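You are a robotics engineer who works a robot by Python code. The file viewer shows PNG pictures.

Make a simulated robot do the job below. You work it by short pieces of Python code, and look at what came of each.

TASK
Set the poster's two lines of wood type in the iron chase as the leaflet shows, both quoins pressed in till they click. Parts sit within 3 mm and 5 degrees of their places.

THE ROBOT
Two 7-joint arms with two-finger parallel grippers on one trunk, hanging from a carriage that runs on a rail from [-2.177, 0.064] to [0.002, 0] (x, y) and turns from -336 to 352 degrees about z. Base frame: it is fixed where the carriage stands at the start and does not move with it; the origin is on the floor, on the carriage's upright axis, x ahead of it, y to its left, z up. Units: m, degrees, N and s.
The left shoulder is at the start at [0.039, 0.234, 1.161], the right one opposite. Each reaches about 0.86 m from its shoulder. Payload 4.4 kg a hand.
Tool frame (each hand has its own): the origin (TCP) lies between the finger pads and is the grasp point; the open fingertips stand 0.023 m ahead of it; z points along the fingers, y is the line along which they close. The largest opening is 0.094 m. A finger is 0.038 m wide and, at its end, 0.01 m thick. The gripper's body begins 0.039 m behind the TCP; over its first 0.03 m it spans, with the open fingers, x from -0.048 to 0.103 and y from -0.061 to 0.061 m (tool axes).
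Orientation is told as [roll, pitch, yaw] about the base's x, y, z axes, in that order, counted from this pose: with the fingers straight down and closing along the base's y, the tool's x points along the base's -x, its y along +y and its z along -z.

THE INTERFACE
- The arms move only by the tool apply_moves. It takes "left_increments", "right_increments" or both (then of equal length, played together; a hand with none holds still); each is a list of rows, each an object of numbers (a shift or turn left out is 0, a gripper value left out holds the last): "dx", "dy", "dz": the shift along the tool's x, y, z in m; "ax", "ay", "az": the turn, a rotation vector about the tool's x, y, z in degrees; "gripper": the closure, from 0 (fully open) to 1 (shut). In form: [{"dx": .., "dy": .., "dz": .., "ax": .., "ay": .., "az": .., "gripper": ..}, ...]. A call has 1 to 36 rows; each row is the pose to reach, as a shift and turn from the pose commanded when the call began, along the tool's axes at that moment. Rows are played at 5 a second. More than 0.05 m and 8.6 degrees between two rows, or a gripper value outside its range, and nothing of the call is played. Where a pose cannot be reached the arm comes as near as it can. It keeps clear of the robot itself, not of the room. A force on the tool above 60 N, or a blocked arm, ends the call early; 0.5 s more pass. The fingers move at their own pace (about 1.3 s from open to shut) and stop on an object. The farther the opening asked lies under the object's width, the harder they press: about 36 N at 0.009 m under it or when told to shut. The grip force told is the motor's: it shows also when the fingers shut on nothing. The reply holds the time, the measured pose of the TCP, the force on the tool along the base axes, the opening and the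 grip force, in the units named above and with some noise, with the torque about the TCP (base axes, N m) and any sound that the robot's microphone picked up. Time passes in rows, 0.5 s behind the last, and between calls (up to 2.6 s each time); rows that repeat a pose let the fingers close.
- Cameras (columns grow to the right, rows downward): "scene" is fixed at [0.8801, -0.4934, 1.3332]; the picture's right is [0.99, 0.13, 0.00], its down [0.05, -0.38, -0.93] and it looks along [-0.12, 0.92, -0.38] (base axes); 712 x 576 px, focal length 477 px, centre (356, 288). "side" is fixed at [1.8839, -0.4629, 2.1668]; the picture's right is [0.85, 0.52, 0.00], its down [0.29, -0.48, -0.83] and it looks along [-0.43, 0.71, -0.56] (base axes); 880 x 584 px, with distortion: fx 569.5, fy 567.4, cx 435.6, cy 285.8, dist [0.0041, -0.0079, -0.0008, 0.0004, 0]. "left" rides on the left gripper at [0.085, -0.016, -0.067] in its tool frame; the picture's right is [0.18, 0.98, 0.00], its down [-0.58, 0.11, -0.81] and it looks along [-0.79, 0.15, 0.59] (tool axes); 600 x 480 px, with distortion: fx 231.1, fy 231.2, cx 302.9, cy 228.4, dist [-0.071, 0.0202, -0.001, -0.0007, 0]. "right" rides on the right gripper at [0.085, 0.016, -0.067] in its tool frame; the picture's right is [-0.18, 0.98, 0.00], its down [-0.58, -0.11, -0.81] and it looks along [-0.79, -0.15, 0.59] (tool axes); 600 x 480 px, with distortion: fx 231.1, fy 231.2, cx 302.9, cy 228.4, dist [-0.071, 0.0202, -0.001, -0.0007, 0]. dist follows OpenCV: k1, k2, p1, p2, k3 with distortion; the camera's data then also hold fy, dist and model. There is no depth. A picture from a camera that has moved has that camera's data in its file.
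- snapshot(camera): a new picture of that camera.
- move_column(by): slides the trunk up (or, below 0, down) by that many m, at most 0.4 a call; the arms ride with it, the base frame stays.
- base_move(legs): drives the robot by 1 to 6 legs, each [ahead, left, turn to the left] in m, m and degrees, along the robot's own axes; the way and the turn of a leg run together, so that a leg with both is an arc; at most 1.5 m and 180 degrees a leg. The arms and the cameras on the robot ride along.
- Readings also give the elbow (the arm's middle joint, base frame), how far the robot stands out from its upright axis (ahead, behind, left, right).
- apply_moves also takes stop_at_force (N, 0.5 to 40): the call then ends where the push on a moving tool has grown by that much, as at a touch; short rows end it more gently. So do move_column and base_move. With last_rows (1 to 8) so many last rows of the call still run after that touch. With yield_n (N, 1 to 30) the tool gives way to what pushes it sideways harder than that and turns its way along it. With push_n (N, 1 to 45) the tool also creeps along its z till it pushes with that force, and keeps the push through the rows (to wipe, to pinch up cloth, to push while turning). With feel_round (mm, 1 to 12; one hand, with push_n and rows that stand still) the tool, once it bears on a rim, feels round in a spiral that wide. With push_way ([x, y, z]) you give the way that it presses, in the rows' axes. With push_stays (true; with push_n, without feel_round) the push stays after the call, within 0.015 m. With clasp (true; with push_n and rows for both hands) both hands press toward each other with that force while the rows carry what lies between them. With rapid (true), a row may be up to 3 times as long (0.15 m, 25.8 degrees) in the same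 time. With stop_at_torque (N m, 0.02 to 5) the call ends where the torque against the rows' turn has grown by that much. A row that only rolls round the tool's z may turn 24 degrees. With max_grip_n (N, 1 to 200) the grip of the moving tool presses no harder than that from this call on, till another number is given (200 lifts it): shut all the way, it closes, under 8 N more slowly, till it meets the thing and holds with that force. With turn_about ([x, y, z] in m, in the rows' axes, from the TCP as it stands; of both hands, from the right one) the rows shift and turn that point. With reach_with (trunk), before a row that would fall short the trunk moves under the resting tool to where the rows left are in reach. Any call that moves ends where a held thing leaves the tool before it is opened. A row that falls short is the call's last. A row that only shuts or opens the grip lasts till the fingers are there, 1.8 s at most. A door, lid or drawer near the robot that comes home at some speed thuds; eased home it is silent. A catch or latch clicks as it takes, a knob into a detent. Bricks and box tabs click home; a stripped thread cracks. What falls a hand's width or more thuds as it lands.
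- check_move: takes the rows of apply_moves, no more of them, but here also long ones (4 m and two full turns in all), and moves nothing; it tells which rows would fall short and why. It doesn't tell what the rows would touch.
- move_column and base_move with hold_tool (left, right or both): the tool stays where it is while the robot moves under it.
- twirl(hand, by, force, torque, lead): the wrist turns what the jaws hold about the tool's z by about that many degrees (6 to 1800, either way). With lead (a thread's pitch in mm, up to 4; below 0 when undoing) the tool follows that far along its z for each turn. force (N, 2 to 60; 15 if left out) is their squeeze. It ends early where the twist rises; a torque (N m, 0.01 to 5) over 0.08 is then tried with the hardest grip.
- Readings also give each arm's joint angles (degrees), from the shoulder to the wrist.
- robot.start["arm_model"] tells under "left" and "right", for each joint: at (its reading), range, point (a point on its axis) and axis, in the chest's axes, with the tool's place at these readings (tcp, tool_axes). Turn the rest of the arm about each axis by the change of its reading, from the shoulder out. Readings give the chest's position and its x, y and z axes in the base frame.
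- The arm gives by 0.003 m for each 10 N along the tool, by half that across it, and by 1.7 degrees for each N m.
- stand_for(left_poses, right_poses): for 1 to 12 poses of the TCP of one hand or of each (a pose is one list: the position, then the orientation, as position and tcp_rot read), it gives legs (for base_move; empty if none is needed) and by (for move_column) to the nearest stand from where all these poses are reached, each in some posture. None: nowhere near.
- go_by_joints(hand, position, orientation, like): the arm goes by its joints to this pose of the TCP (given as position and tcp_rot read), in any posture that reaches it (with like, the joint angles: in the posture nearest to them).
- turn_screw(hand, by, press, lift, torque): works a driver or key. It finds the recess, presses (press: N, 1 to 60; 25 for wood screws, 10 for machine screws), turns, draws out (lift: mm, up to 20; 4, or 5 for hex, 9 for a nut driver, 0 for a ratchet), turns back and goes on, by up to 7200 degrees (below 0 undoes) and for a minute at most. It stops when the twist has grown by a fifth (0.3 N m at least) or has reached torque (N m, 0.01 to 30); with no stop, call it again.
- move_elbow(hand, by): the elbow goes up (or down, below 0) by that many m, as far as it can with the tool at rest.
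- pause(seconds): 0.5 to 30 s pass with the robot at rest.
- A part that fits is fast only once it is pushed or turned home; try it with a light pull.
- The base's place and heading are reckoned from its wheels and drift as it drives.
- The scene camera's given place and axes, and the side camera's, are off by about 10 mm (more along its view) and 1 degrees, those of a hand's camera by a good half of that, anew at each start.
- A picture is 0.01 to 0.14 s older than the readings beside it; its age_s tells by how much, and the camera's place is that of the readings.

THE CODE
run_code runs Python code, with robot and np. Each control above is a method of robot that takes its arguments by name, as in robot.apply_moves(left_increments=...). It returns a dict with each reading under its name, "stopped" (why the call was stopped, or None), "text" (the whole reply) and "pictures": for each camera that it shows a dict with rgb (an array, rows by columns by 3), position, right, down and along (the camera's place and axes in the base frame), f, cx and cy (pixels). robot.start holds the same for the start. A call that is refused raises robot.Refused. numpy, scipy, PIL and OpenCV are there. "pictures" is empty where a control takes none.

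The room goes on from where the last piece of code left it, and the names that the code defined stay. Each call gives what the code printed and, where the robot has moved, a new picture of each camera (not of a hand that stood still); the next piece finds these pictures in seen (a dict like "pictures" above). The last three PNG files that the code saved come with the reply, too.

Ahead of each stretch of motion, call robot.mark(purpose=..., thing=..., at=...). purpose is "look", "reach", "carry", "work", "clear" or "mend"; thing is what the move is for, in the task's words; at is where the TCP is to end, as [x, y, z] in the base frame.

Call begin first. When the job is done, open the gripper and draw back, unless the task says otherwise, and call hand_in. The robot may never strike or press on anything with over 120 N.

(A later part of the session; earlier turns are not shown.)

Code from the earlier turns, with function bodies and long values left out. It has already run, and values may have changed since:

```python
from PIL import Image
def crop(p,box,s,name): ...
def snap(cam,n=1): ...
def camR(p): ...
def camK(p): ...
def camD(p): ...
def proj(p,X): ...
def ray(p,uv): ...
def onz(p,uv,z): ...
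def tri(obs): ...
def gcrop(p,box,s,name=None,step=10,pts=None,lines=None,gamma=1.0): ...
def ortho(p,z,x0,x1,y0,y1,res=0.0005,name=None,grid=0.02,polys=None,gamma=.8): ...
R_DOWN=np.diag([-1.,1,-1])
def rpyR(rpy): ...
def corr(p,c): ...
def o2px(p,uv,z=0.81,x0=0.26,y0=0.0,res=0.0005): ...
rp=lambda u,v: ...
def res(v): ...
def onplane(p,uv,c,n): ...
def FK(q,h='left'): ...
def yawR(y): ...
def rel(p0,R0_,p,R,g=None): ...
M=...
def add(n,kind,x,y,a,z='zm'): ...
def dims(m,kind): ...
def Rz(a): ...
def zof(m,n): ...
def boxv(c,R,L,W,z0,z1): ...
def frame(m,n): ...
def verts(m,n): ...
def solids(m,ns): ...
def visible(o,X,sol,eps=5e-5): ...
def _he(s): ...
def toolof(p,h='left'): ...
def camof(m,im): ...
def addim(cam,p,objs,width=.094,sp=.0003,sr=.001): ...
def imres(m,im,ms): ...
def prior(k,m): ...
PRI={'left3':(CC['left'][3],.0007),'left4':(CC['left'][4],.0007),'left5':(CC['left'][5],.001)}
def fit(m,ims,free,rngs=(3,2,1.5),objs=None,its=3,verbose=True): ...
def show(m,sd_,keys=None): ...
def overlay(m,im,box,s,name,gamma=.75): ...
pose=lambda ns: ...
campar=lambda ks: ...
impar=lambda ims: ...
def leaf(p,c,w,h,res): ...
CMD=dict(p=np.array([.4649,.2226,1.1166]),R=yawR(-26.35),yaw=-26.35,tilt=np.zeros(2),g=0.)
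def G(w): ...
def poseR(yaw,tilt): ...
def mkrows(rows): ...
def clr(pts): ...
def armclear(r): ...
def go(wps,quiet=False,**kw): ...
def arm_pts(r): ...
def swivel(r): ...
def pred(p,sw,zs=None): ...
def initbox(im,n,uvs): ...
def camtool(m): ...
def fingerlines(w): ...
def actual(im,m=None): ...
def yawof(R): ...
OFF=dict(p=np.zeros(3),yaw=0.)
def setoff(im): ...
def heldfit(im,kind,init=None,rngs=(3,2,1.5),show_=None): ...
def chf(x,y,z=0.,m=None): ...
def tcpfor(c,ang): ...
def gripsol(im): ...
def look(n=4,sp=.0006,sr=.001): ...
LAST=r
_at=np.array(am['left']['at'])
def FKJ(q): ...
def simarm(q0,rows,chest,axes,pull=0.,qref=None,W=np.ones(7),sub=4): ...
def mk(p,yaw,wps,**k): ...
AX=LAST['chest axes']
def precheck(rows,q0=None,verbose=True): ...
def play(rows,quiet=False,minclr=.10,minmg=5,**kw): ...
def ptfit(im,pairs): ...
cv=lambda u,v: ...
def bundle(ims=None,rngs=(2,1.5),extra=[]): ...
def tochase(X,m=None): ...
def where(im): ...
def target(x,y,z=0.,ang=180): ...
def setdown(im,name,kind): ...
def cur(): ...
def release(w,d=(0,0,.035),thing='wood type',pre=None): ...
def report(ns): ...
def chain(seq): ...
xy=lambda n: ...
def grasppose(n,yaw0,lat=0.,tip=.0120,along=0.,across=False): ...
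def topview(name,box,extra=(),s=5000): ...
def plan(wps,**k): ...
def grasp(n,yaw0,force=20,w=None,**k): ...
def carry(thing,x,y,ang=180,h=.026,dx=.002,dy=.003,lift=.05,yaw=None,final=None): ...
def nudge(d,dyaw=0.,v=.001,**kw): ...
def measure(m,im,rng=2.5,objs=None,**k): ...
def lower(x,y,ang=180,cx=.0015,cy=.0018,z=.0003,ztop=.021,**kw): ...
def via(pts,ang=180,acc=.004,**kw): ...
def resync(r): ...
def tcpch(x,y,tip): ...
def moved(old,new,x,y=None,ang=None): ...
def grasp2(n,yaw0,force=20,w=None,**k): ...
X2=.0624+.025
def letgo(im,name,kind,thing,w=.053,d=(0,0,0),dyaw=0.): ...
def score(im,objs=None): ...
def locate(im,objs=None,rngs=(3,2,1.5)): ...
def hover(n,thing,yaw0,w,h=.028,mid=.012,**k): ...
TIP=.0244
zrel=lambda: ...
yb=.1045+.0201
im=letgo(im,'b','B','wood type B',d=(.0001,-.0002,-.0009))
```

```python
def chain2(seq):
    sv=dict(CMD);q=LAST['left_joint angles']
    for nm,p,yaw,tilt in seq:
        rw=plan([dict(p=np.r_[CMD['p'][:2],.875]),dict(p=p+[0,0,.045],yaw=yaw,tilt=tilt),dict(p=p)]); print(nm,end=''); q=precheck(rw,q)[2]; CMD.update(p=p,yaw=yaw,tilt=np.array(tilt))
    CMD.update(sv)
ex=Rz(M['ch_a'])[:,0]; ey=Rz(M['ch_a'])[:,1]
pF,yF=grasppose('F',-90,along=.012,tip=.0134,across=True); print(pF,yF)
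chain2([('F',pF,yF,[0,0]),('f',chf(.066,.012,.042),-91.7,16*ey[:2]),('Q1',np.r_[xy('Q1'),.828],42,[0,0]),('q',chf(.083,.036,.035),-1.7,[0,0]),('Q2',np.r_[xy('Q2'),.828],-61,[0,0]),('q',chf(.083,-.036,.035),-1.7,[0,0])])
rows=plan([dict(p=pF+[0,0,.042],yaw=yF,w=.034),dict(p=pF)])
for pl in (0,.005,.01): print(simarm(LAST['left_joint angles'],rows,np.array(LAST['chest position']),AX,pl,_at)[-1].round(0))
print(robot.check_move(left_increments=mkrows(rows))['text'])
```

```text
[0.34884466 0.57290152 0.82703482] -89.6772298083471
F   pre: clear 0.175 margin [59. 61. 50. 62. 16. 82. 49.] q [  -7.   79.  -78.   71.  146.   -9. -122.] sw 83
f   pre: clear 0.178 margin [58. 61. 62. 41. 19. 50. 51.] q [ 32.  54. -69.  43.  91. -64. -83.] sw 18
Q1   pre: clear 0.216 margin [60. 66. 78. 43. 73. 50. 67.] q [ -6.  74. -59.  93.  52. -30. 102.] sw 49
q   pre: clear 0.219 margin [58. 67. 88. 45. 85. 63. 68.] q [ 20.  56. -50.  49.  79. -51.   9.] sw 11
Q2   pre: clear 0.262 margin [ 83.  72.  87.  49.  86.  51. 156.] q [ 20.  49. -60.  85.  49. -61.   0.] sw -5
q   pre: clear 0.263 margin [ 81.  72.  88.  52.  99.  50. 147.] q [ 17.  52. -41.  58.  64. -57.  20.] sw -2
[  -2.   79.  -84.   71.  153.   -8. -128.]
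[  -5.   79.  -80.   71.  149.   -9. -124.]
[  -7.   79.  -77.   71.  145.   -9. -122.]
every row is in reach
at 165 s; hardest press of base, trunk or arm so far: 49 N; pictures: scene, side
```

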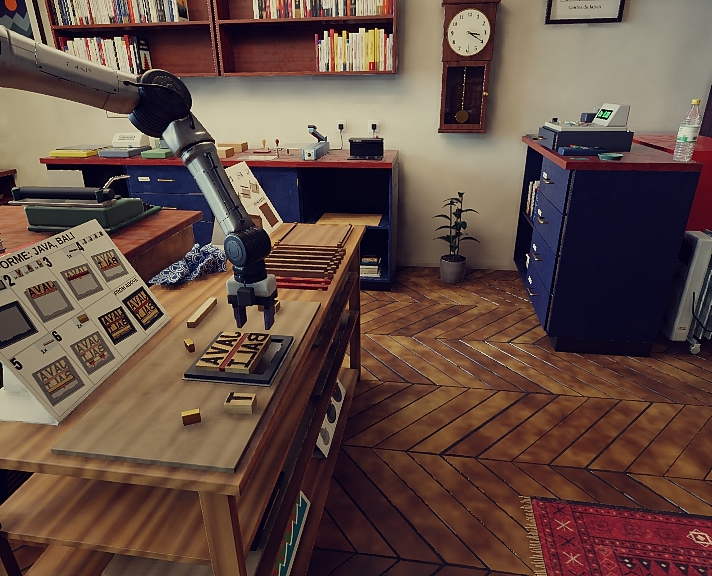

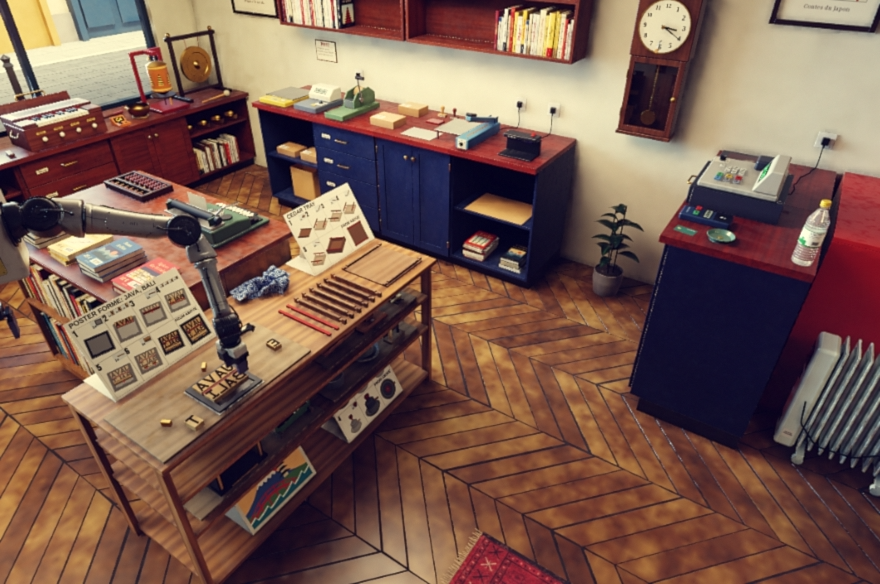

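```python
OFF['p']=np.array([0,.0008,.0008])
im=hover('F','wood bar',-90,.034,along=.012,tip=.0134,across=True,h=.026,mid=.016)
```

```text
pre: clear 0.187 margin [59. 62. 49. 63. 18. 83. 51.] q [  -7.   83.  -78.   77.  145.   -8. -120.] sw 84
n 14 stop None cmd [  0.3488   0.5721   0.8522 -89.719 ] cam-cmd [-0.4 -0.2  1.3] [-0.1   0.1  -0.28] read-cmd [-0.4 -0.2  1.3] F [0.1, -0.5, 0.3] T [-0.01, 0.03, -0.02] w 0.0341 0.0 ["left joints allow a turn about the tool's z of: [80.0, -300.0]", 'hardest press of base, trunk or arm so far: 49 N']
   q [-2.9, 83.0, -83.3, 77.0, 148.3, -7.2, -123.0] elbow [0.3011, 0.5199, 1.3354] chest [-0.0007, -0.0012, 1.411] clear [0.339 0.187]
   score 176 [ 0.5 -0.1 -0.7] off [0.02 1.31 0.85] [-0.08  0.09 -0.2 ]
[(279, 0.2)]
F_x=348.62(0.32), F_y=561.03(0.19), F_a=90.02(0.11), im67_0=0.01(0.06), im67_1=0.03(0.05), im67_2=0.00(0.05), im67_3=0.41(0.36), im67_4=-0.18(0.24), im67_5=-0.78(0.33)
off [-0.12  1.44  0.85] [-0.06  0.09 -0.24]
at 168 s; hardest press of base, trunk or arm so far: 49 N; pictures: scene, left, side, a.png
```

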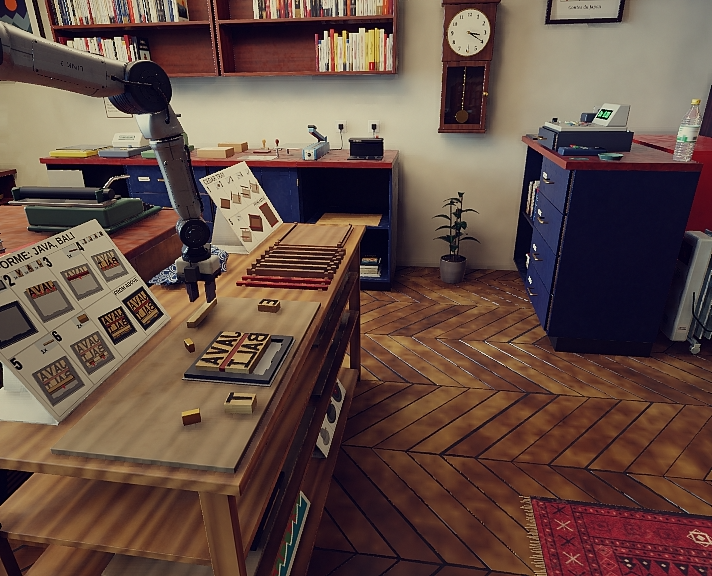

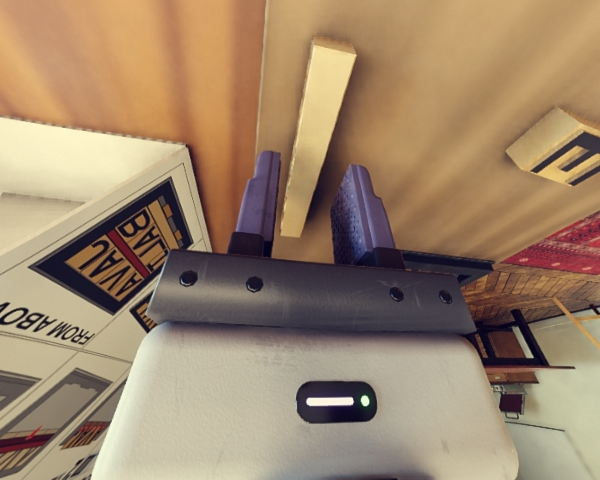

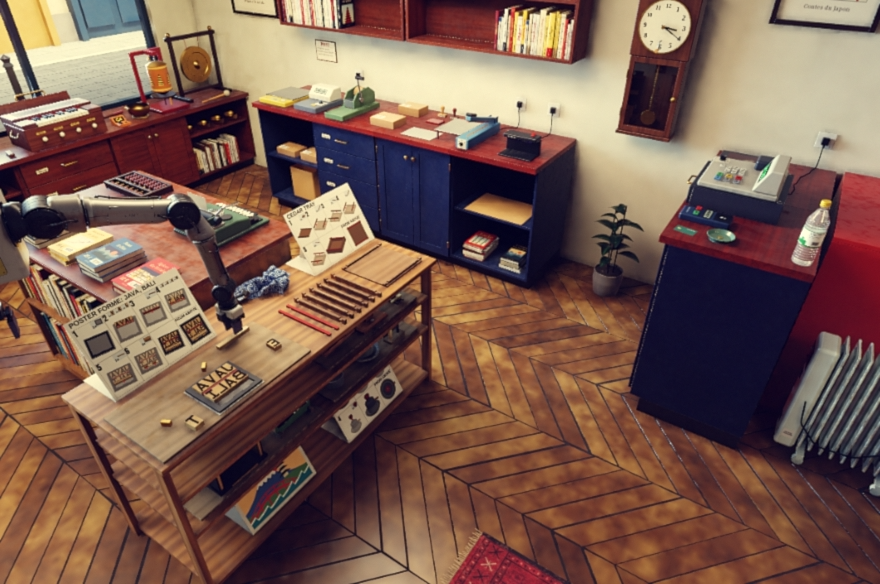

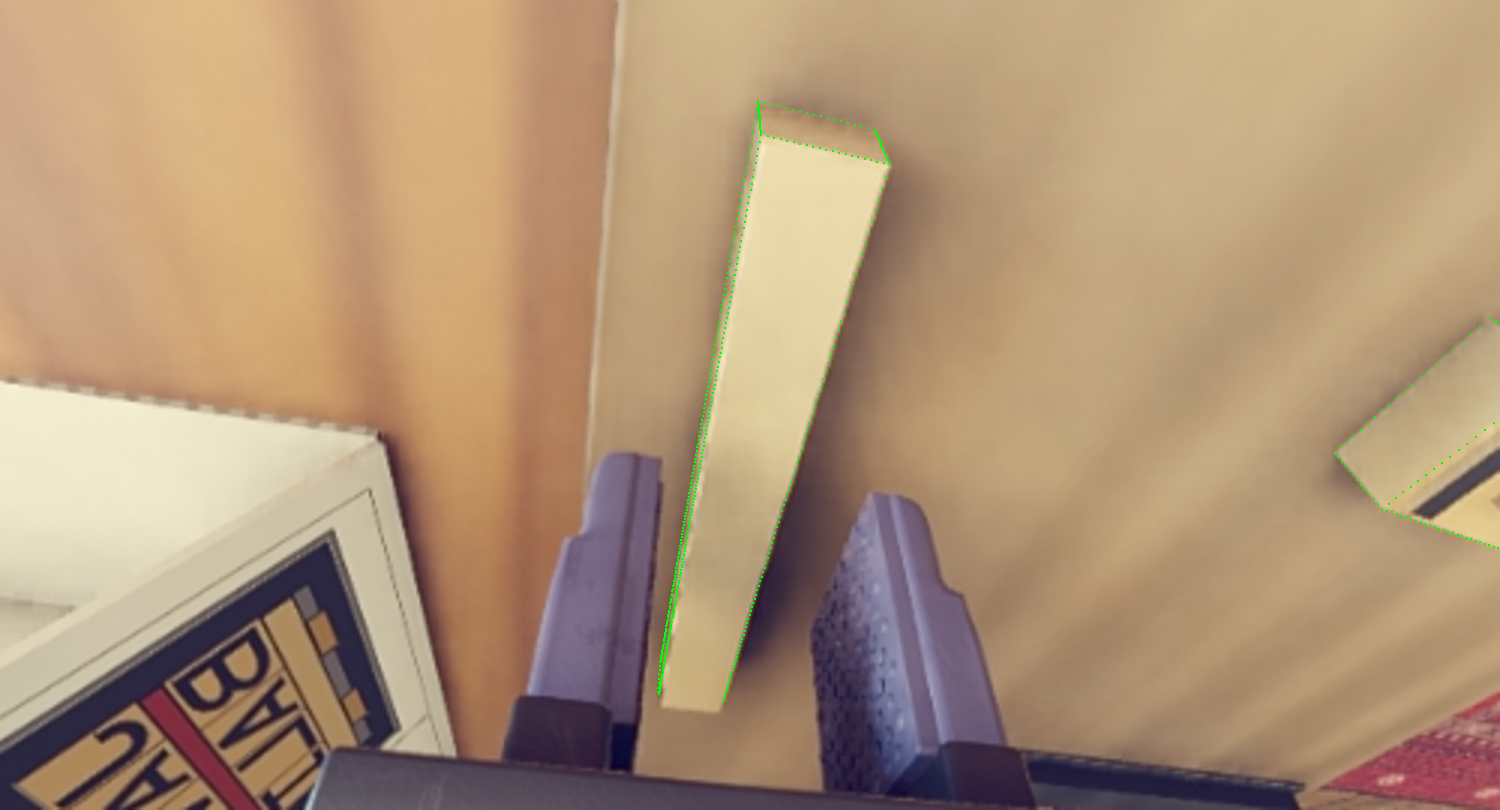

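```python
im=grasp2('F',-90,along=.009,tip=.0130,across=True)
PRI['H_p']=(0,.003); h=heldfit(im,'F'); overlay(M,h,(200,20,450,280),4,'b.png')
```

```text
n 7 stop None cmd [  0.3487   0.5686   0.8266 -89.7354] cam-cmd [ 0.6 -0.3  0.7] [-0.    0.1  -0.26] read-cmd [ 0.6 -0.3  0.7] F [0.9, 0.3, 0.6] T [-0.02, -0.02, 0.01] w 0.0341 0.0 ["left joints allow a turn about the tool's z of: [70.0, -300.0]", 'hardest press of base, trunk or arm so far: 49 N']
off [ 0.51 -0.14  0.98] [-0.01  0.16 -0.18]
   dz -0.93
n 2 stop None cmd [  0.3487   0.5686   0.8257 -89.7354] cam-cmd [ 0.2 -0.9  1.1] [-0.    0.1   0.04] read-cmd [ 0.2 -0.9  1.1] F [0.1, 0.5, 0.9] T [-0.03, 0.01, -0.02] w 0.0177 21.3 ["left joints allow a turn about the tool's z of: [70.0, -300.0]", 'hardest press of base, trunk or arm so far: 49 N']
off [-0.13  0.74  0.49] [-0.05  0.11  0.13]
[(128, 0.14)]
H_x=8.51(0.18), H_y=0.27(0.16), Hz=-35.73(0.52), H_a=179.82(0.14), H_r=-0.26(0.34), H_p=0.16(0.33)
[(128, 0.14)]
H_x=8.50(0.17), H_y=0.25(0.15), Hz=-35.60(0.34), H_a=179.81(0.14), H_r=-0.27(0.34), H_p=0.20(0.31)
[(128, 0.16)]
H_x=8.41(0.13), H_y=0.25(0.15), Hz=-35.64(0.32), H_a=179.83(0.14), H_r=-0.29(0.34), H_p=0.03(0.16)
at 171 s; hardest press of base, trunk or arm so far: 49 N; pictures: scene, left, side, b.png
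```

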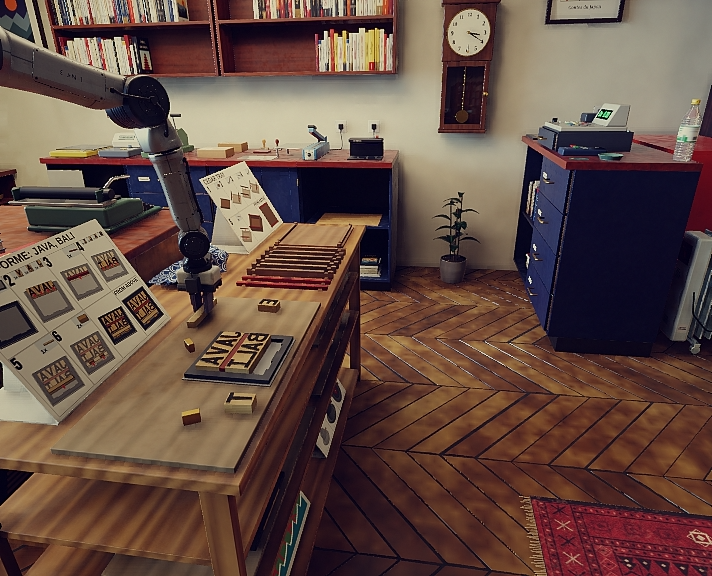

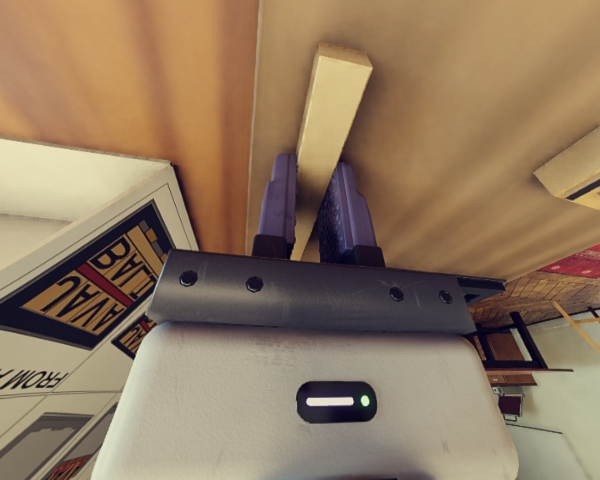

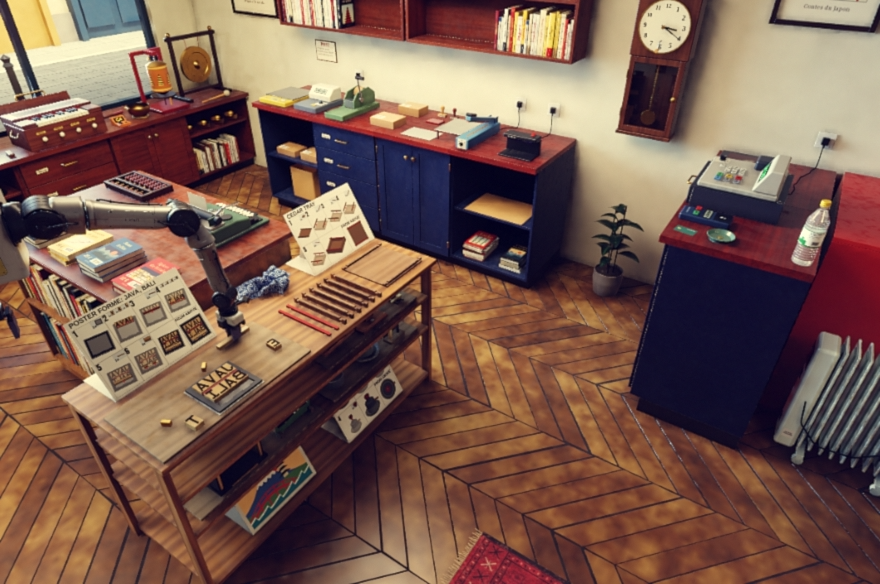

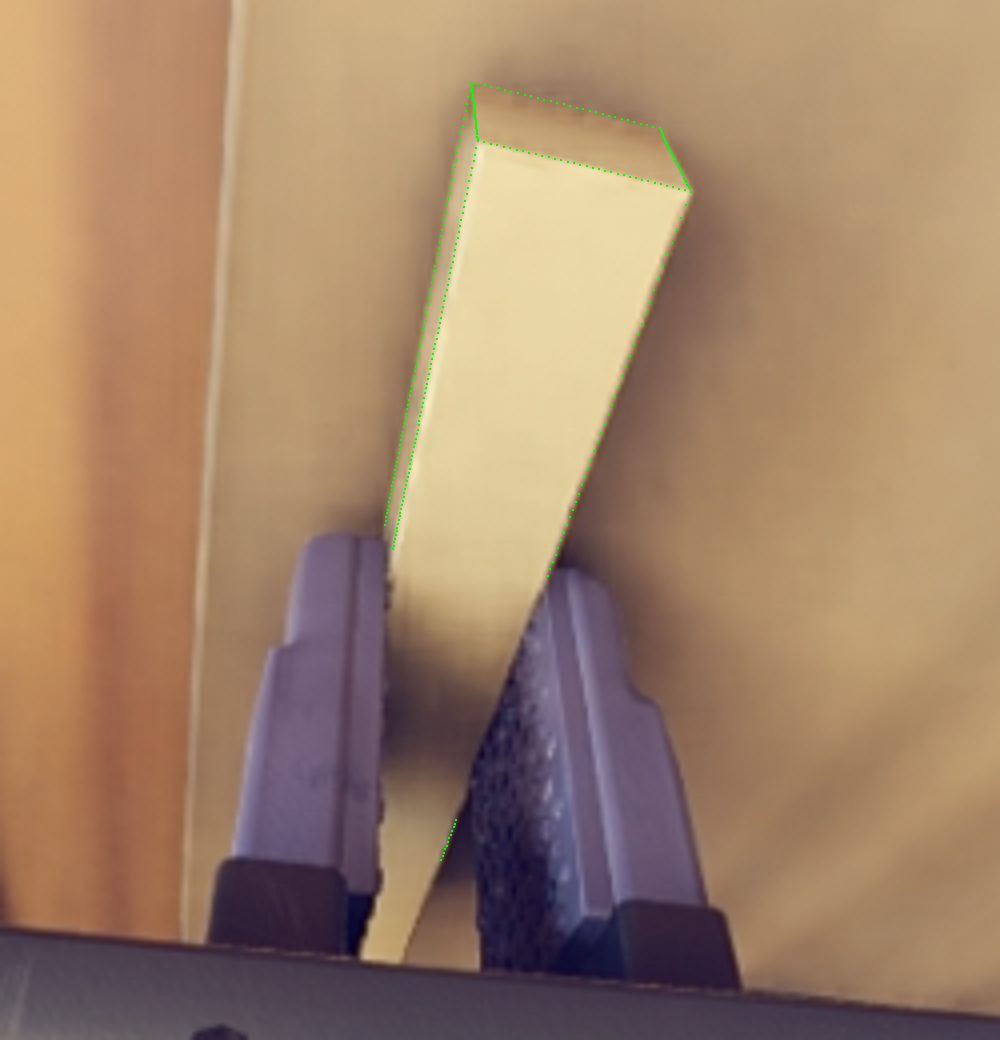

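```python
AL=16.
def bartarget(xe,y,z0):
    yaw=np.degrees(M['ch_a'])-90+.1; tl=AL*ey[:2]; Rw=poseR(yaw,tl)@R_DOWN.T
    c,Rb=frame(M,'H'); e=c+np.array([0,M['wf']/2,0])
    return chf(xe-M['Di']/2,y-M['Wi']/2,z0)-Rw@e-OFF['p'],yaw,tl
def fingers(im,w=None):
    t,R=actual(im); w=(w or im['width'])/2
    P_=tochase(t+np.array([[0,s,TIP] for s in(-w-.01,-w,w,w+.01)])@R.T)+[M['Di']/2,M['Wi']/2,0]; print('   fingers',(P_*1e3).round(1).tolist())
OFF['p']=np.array([0,.0012,.0005])
t,yw,tl=bartarget(.136,M['Wi']/2,.0053); robot.mark(purpose='carry',thing='wood bar',at=(t+OFF['p']).round(4).tolist())
rows=plan([dict(d=[0,0,.05],r=.02),dict(p=t+[0,0,.042],yaw=yw,tilt=tl),dict(p=t+[0,0,.009])])
r=play(rows); im=look(); locate(im); h=heldfit(im,'F'); where(im); fingers(im)
overlay(M,h,(200,20,450,280),4,'b.png'); overlay(M,im,(60,0,560,270),3,'a.png',gamma=.6)
```

```text
pre: clear 0.177 margin [58. 60. 64. 45. 23. 50. 55.] q [ 31.  55. -67.  47.  89. -65. -81.] sw 17
n 18 stop None cmd [  0.5888   0.3706   0.8443 -91.6338] cam-cmd [ 1.  1. -0.] [-0.13 -0.1   0.14] read-cmd [ 1.  1. -0.] F [-0.3, -1.0, -0.8] T [0.0, -0.01, -0.02] w 0.0177 21.0 ["left joints allow a turn about the tool's z of: [90.0, -250.0]", 'hardest press of base, trunk or arm so far: 49 N']
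   q [36.2, 56.3, -77.8, 47.3, 96.2, -61.7, -80.6] elbow [0.3983, 0.3943, 1.2244] chest [-0.002, 0.0006, 1.4101] clear [0.313 0.336]
   score 603 [ 0.5 -0.4  2. ] off [0.67 1.1  0.76] [-0.16 -0.09  0.32]
[(129, 0.12)]
H_x=8.49(0.11), H_y=0.15(0.14), Hz=-35.68(0.32), H_a=179.82(0.13), H_r=-0.09(0.33), H_p=0.06(0.15)
   held: c [56.61 -0.32 17.18] ang 90.26 tilt [15.61  0.3 ] x from head wall [118.03 137.01] y from -wall [  0.44 144.53] z 14.28
   fingers [[112.3, 80.9, 33.2], [121.9, 81.0, 30.5], [138.9, 81.1, 25.6], [148.5, 81.1, 22.9]]
at 175 s; hardest press of base, trunk or arm so far: 49 N; pictures: scene, left, side, b.png, a.png
```

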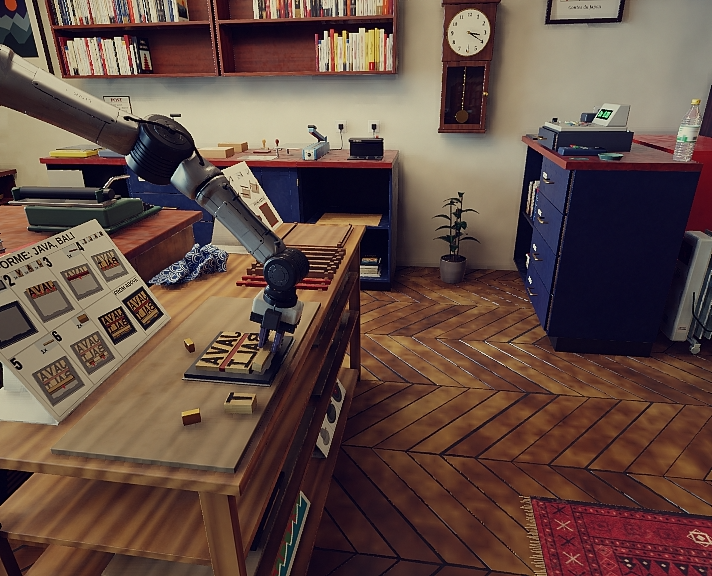

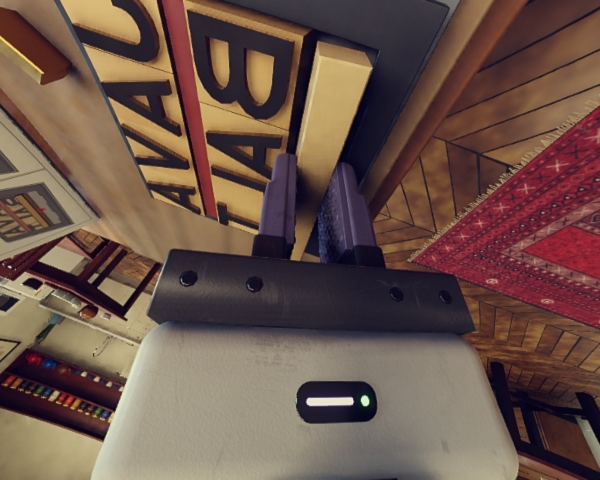

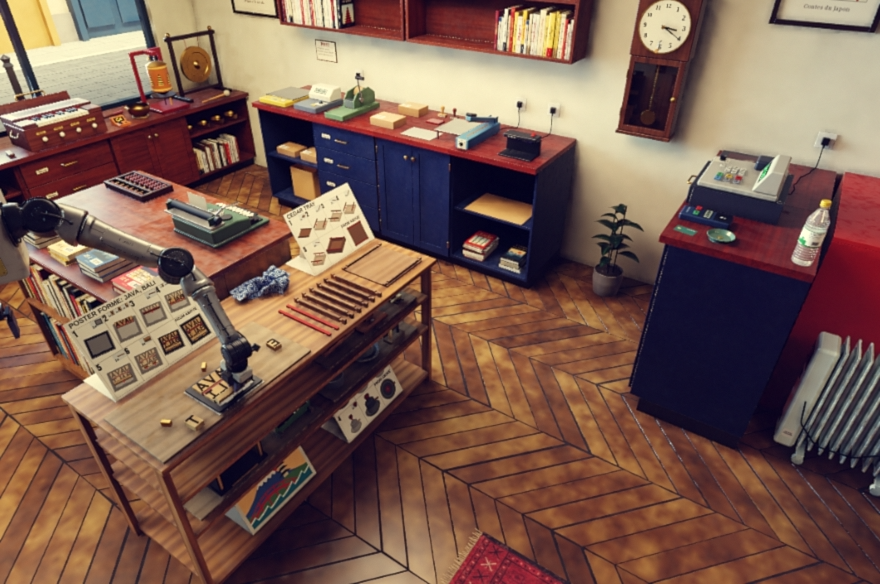

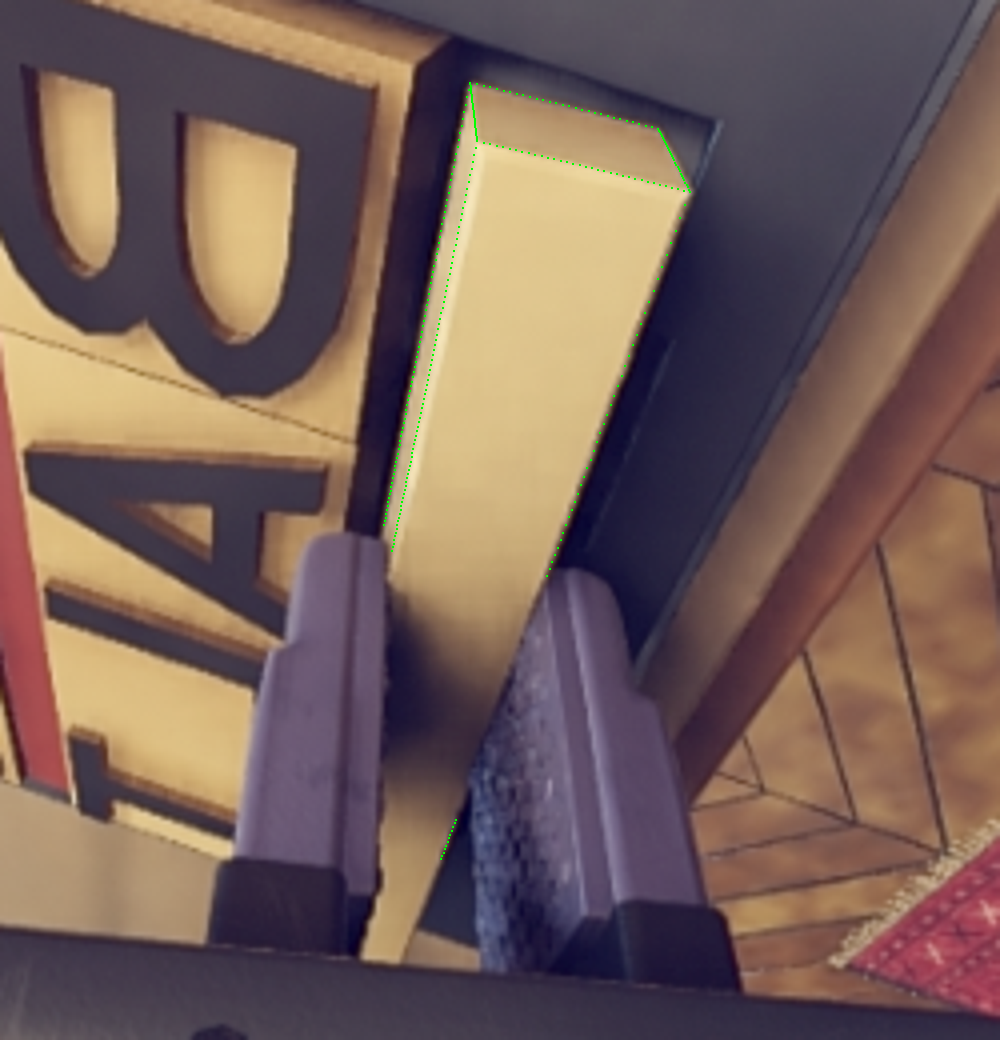

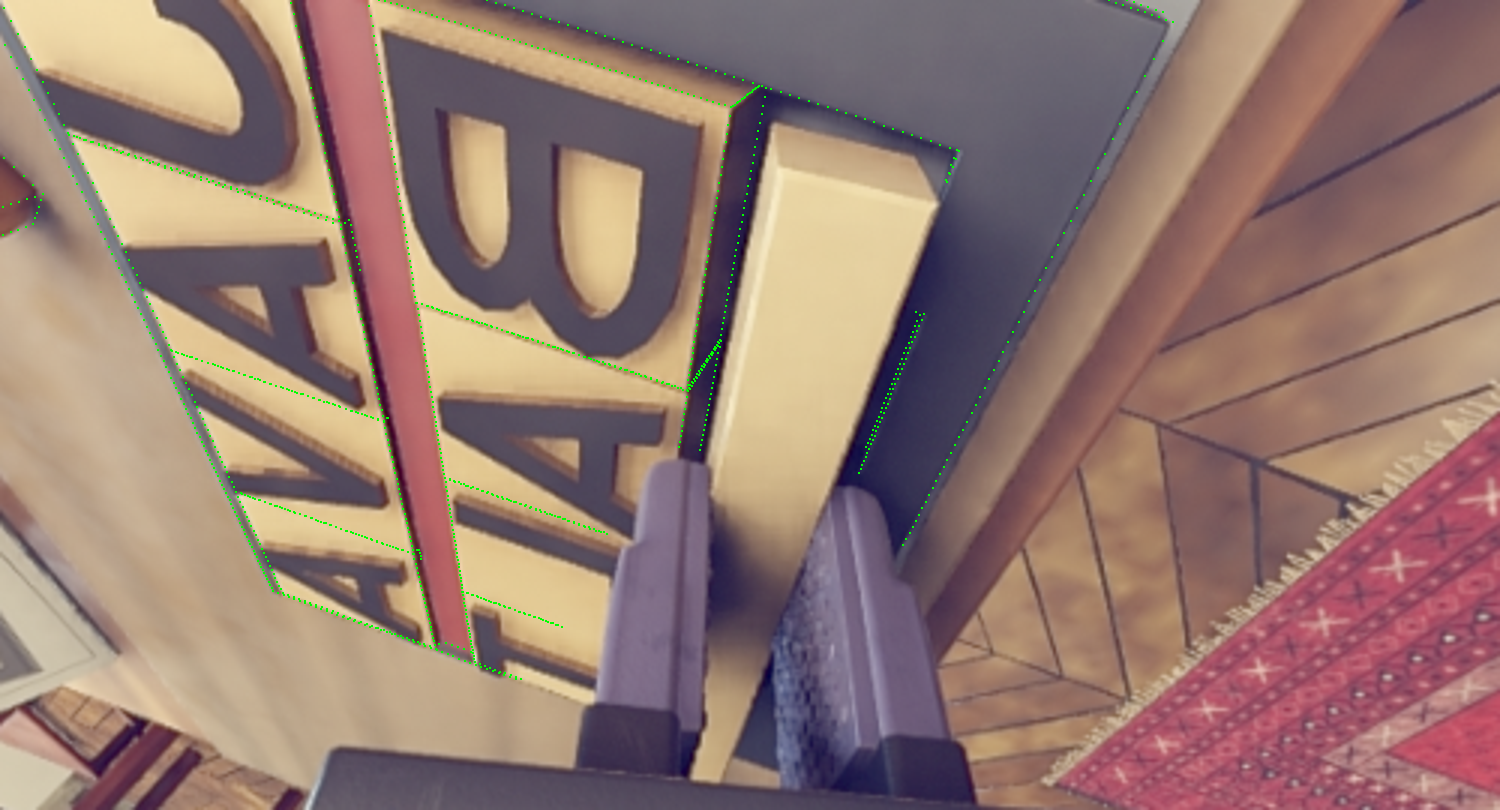

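```python
rows=plan([dict(d=[0,0,-.003],v=.002,r=0),dict(d=[-.0005,0,-.006],v=.001)],acc=.004)
r=play(rows,True,stop_at_force=4)
if r['stopped']: resync(r)
im=look(); locate(im); h=heldfit(im,'F'); where(im); fingers(im); fingers(im,.038)
overlay(M,im,(200,0,500,220),5,'a.png',gamma=.6)
```

```text
n 9 stop None cmd [  0.5883   0.3706   0.8353 -91.6338] cam-cmd [-0.5  1.1  1.4] [-0.13 -0.2   0.14] read-cmd [-0.5  1.1  1.4] F [0.3, -0.2, 0.3] T [-0.01, 0.02, -0.01] w 0.0177 20.2 ["left joints allow a turn about the tool's z of: [90.0, -250.0]", 'hardest press of base, trunk or arm so far: 49 N']
   score 572 [ 0.7 -0.5  0.6] off [0.59 1.71 0.47] [-0.09 -0.04  0.26]
[(125, 0.14)]
H_x=8.51(0.13), H_y=0.20(0.14), Hz=-35.73(0.32), H_a=179.85(0.13), H_r=-0.15(0.33), H_p=0.08(0.16)
   held: c [56.    0.3   7.82] ang 90.24 tilt [15.61  0.23] x from head wall [117.46 136.37] y from -wall [  1.06 145.14] z 5.01
   fingers [[111.7, 81.5, 23.9], [121.3, 81.6, 21.2], [138.3, 81.7, 16.3], [147.9, 81.8, 13.6]]
   fingers [[101.9, 81.5, 26.7], [111.5, 81.5, 24.0], [148.0, 81.8, 13.5], [157.7, 81.8, 10.8]]
at 177 s; hardest press of base, trunk or arm so far: 49 N; pictures: scene, left, side, a.png
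```

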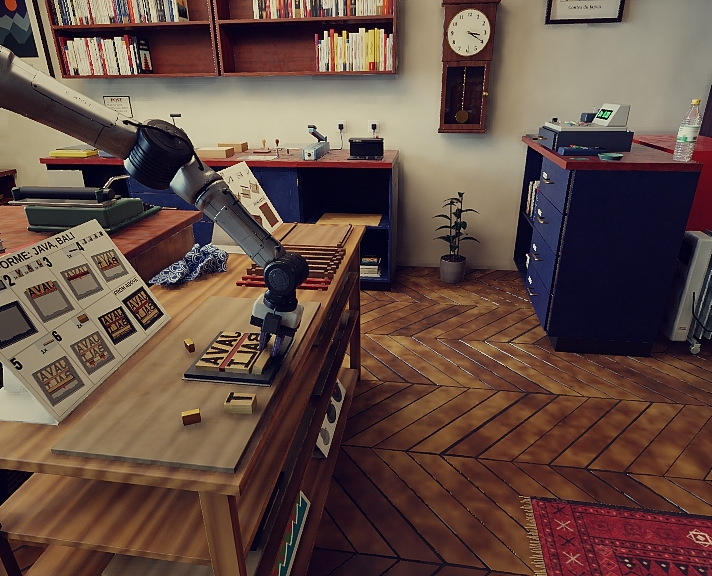

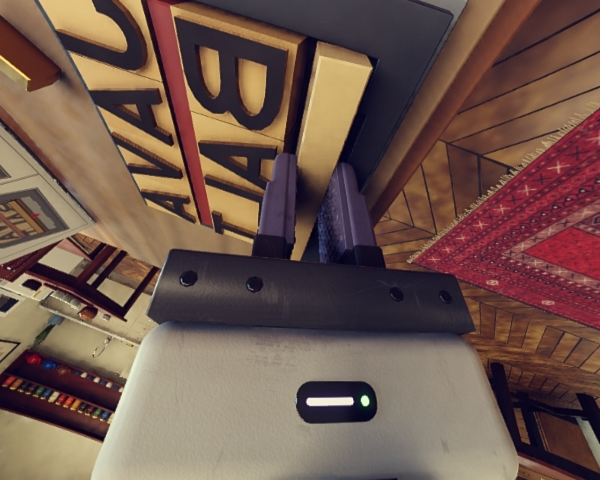

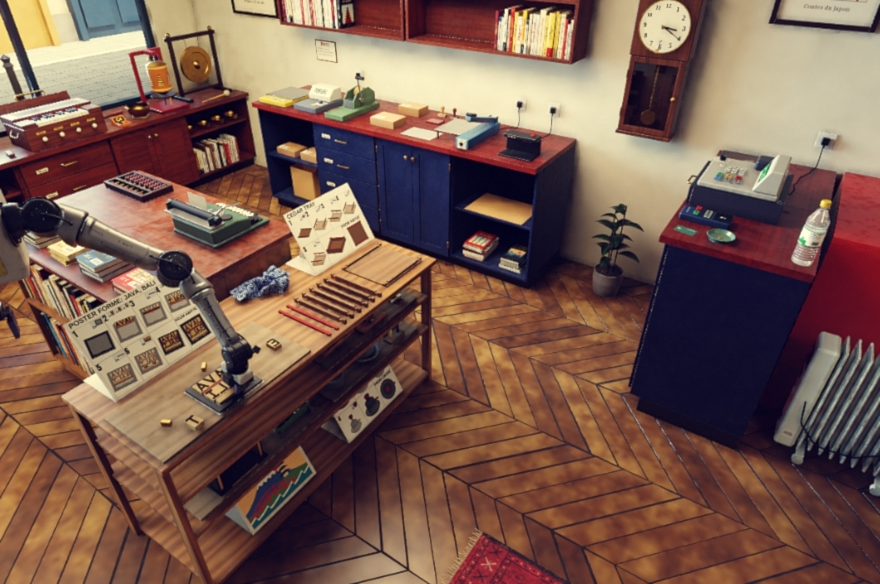

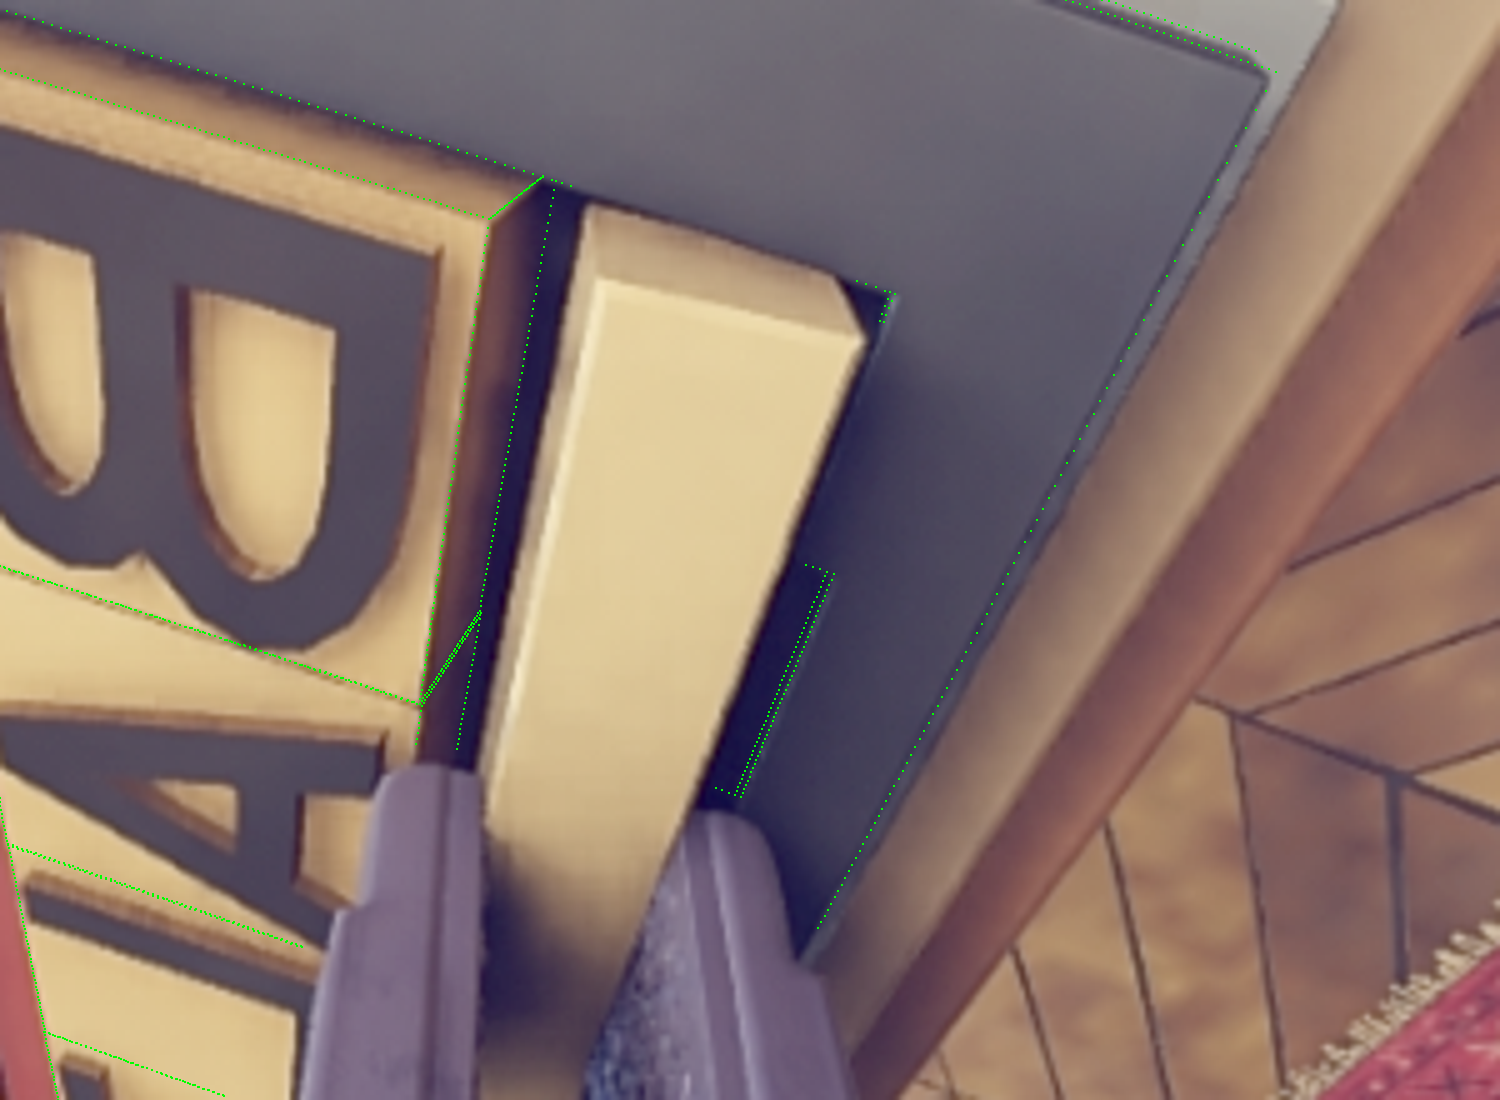

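```python
pl=snap('left',2); ps=snap('scene',2); pd=snap('side',2)
Image.fromarray(pl['rgb']).resize((1200,960),Image.BICUBIC).save('l.png')
Image.fromarray(ps['rgb']).resize((1424,1152),Image.BICUBIC).save('s.png')
Image.fromarray(pd['rgb']).resize((1320,876),Image.BICUBIC).save('d.png')
```

```text
(p, box, s, name=None, step=10, pts=None, lines=None, gamma=1.0)
at 177 s; hardest press of base, trunk or arm so far: 49 N; pictures: l.png, s.png, d.png
```

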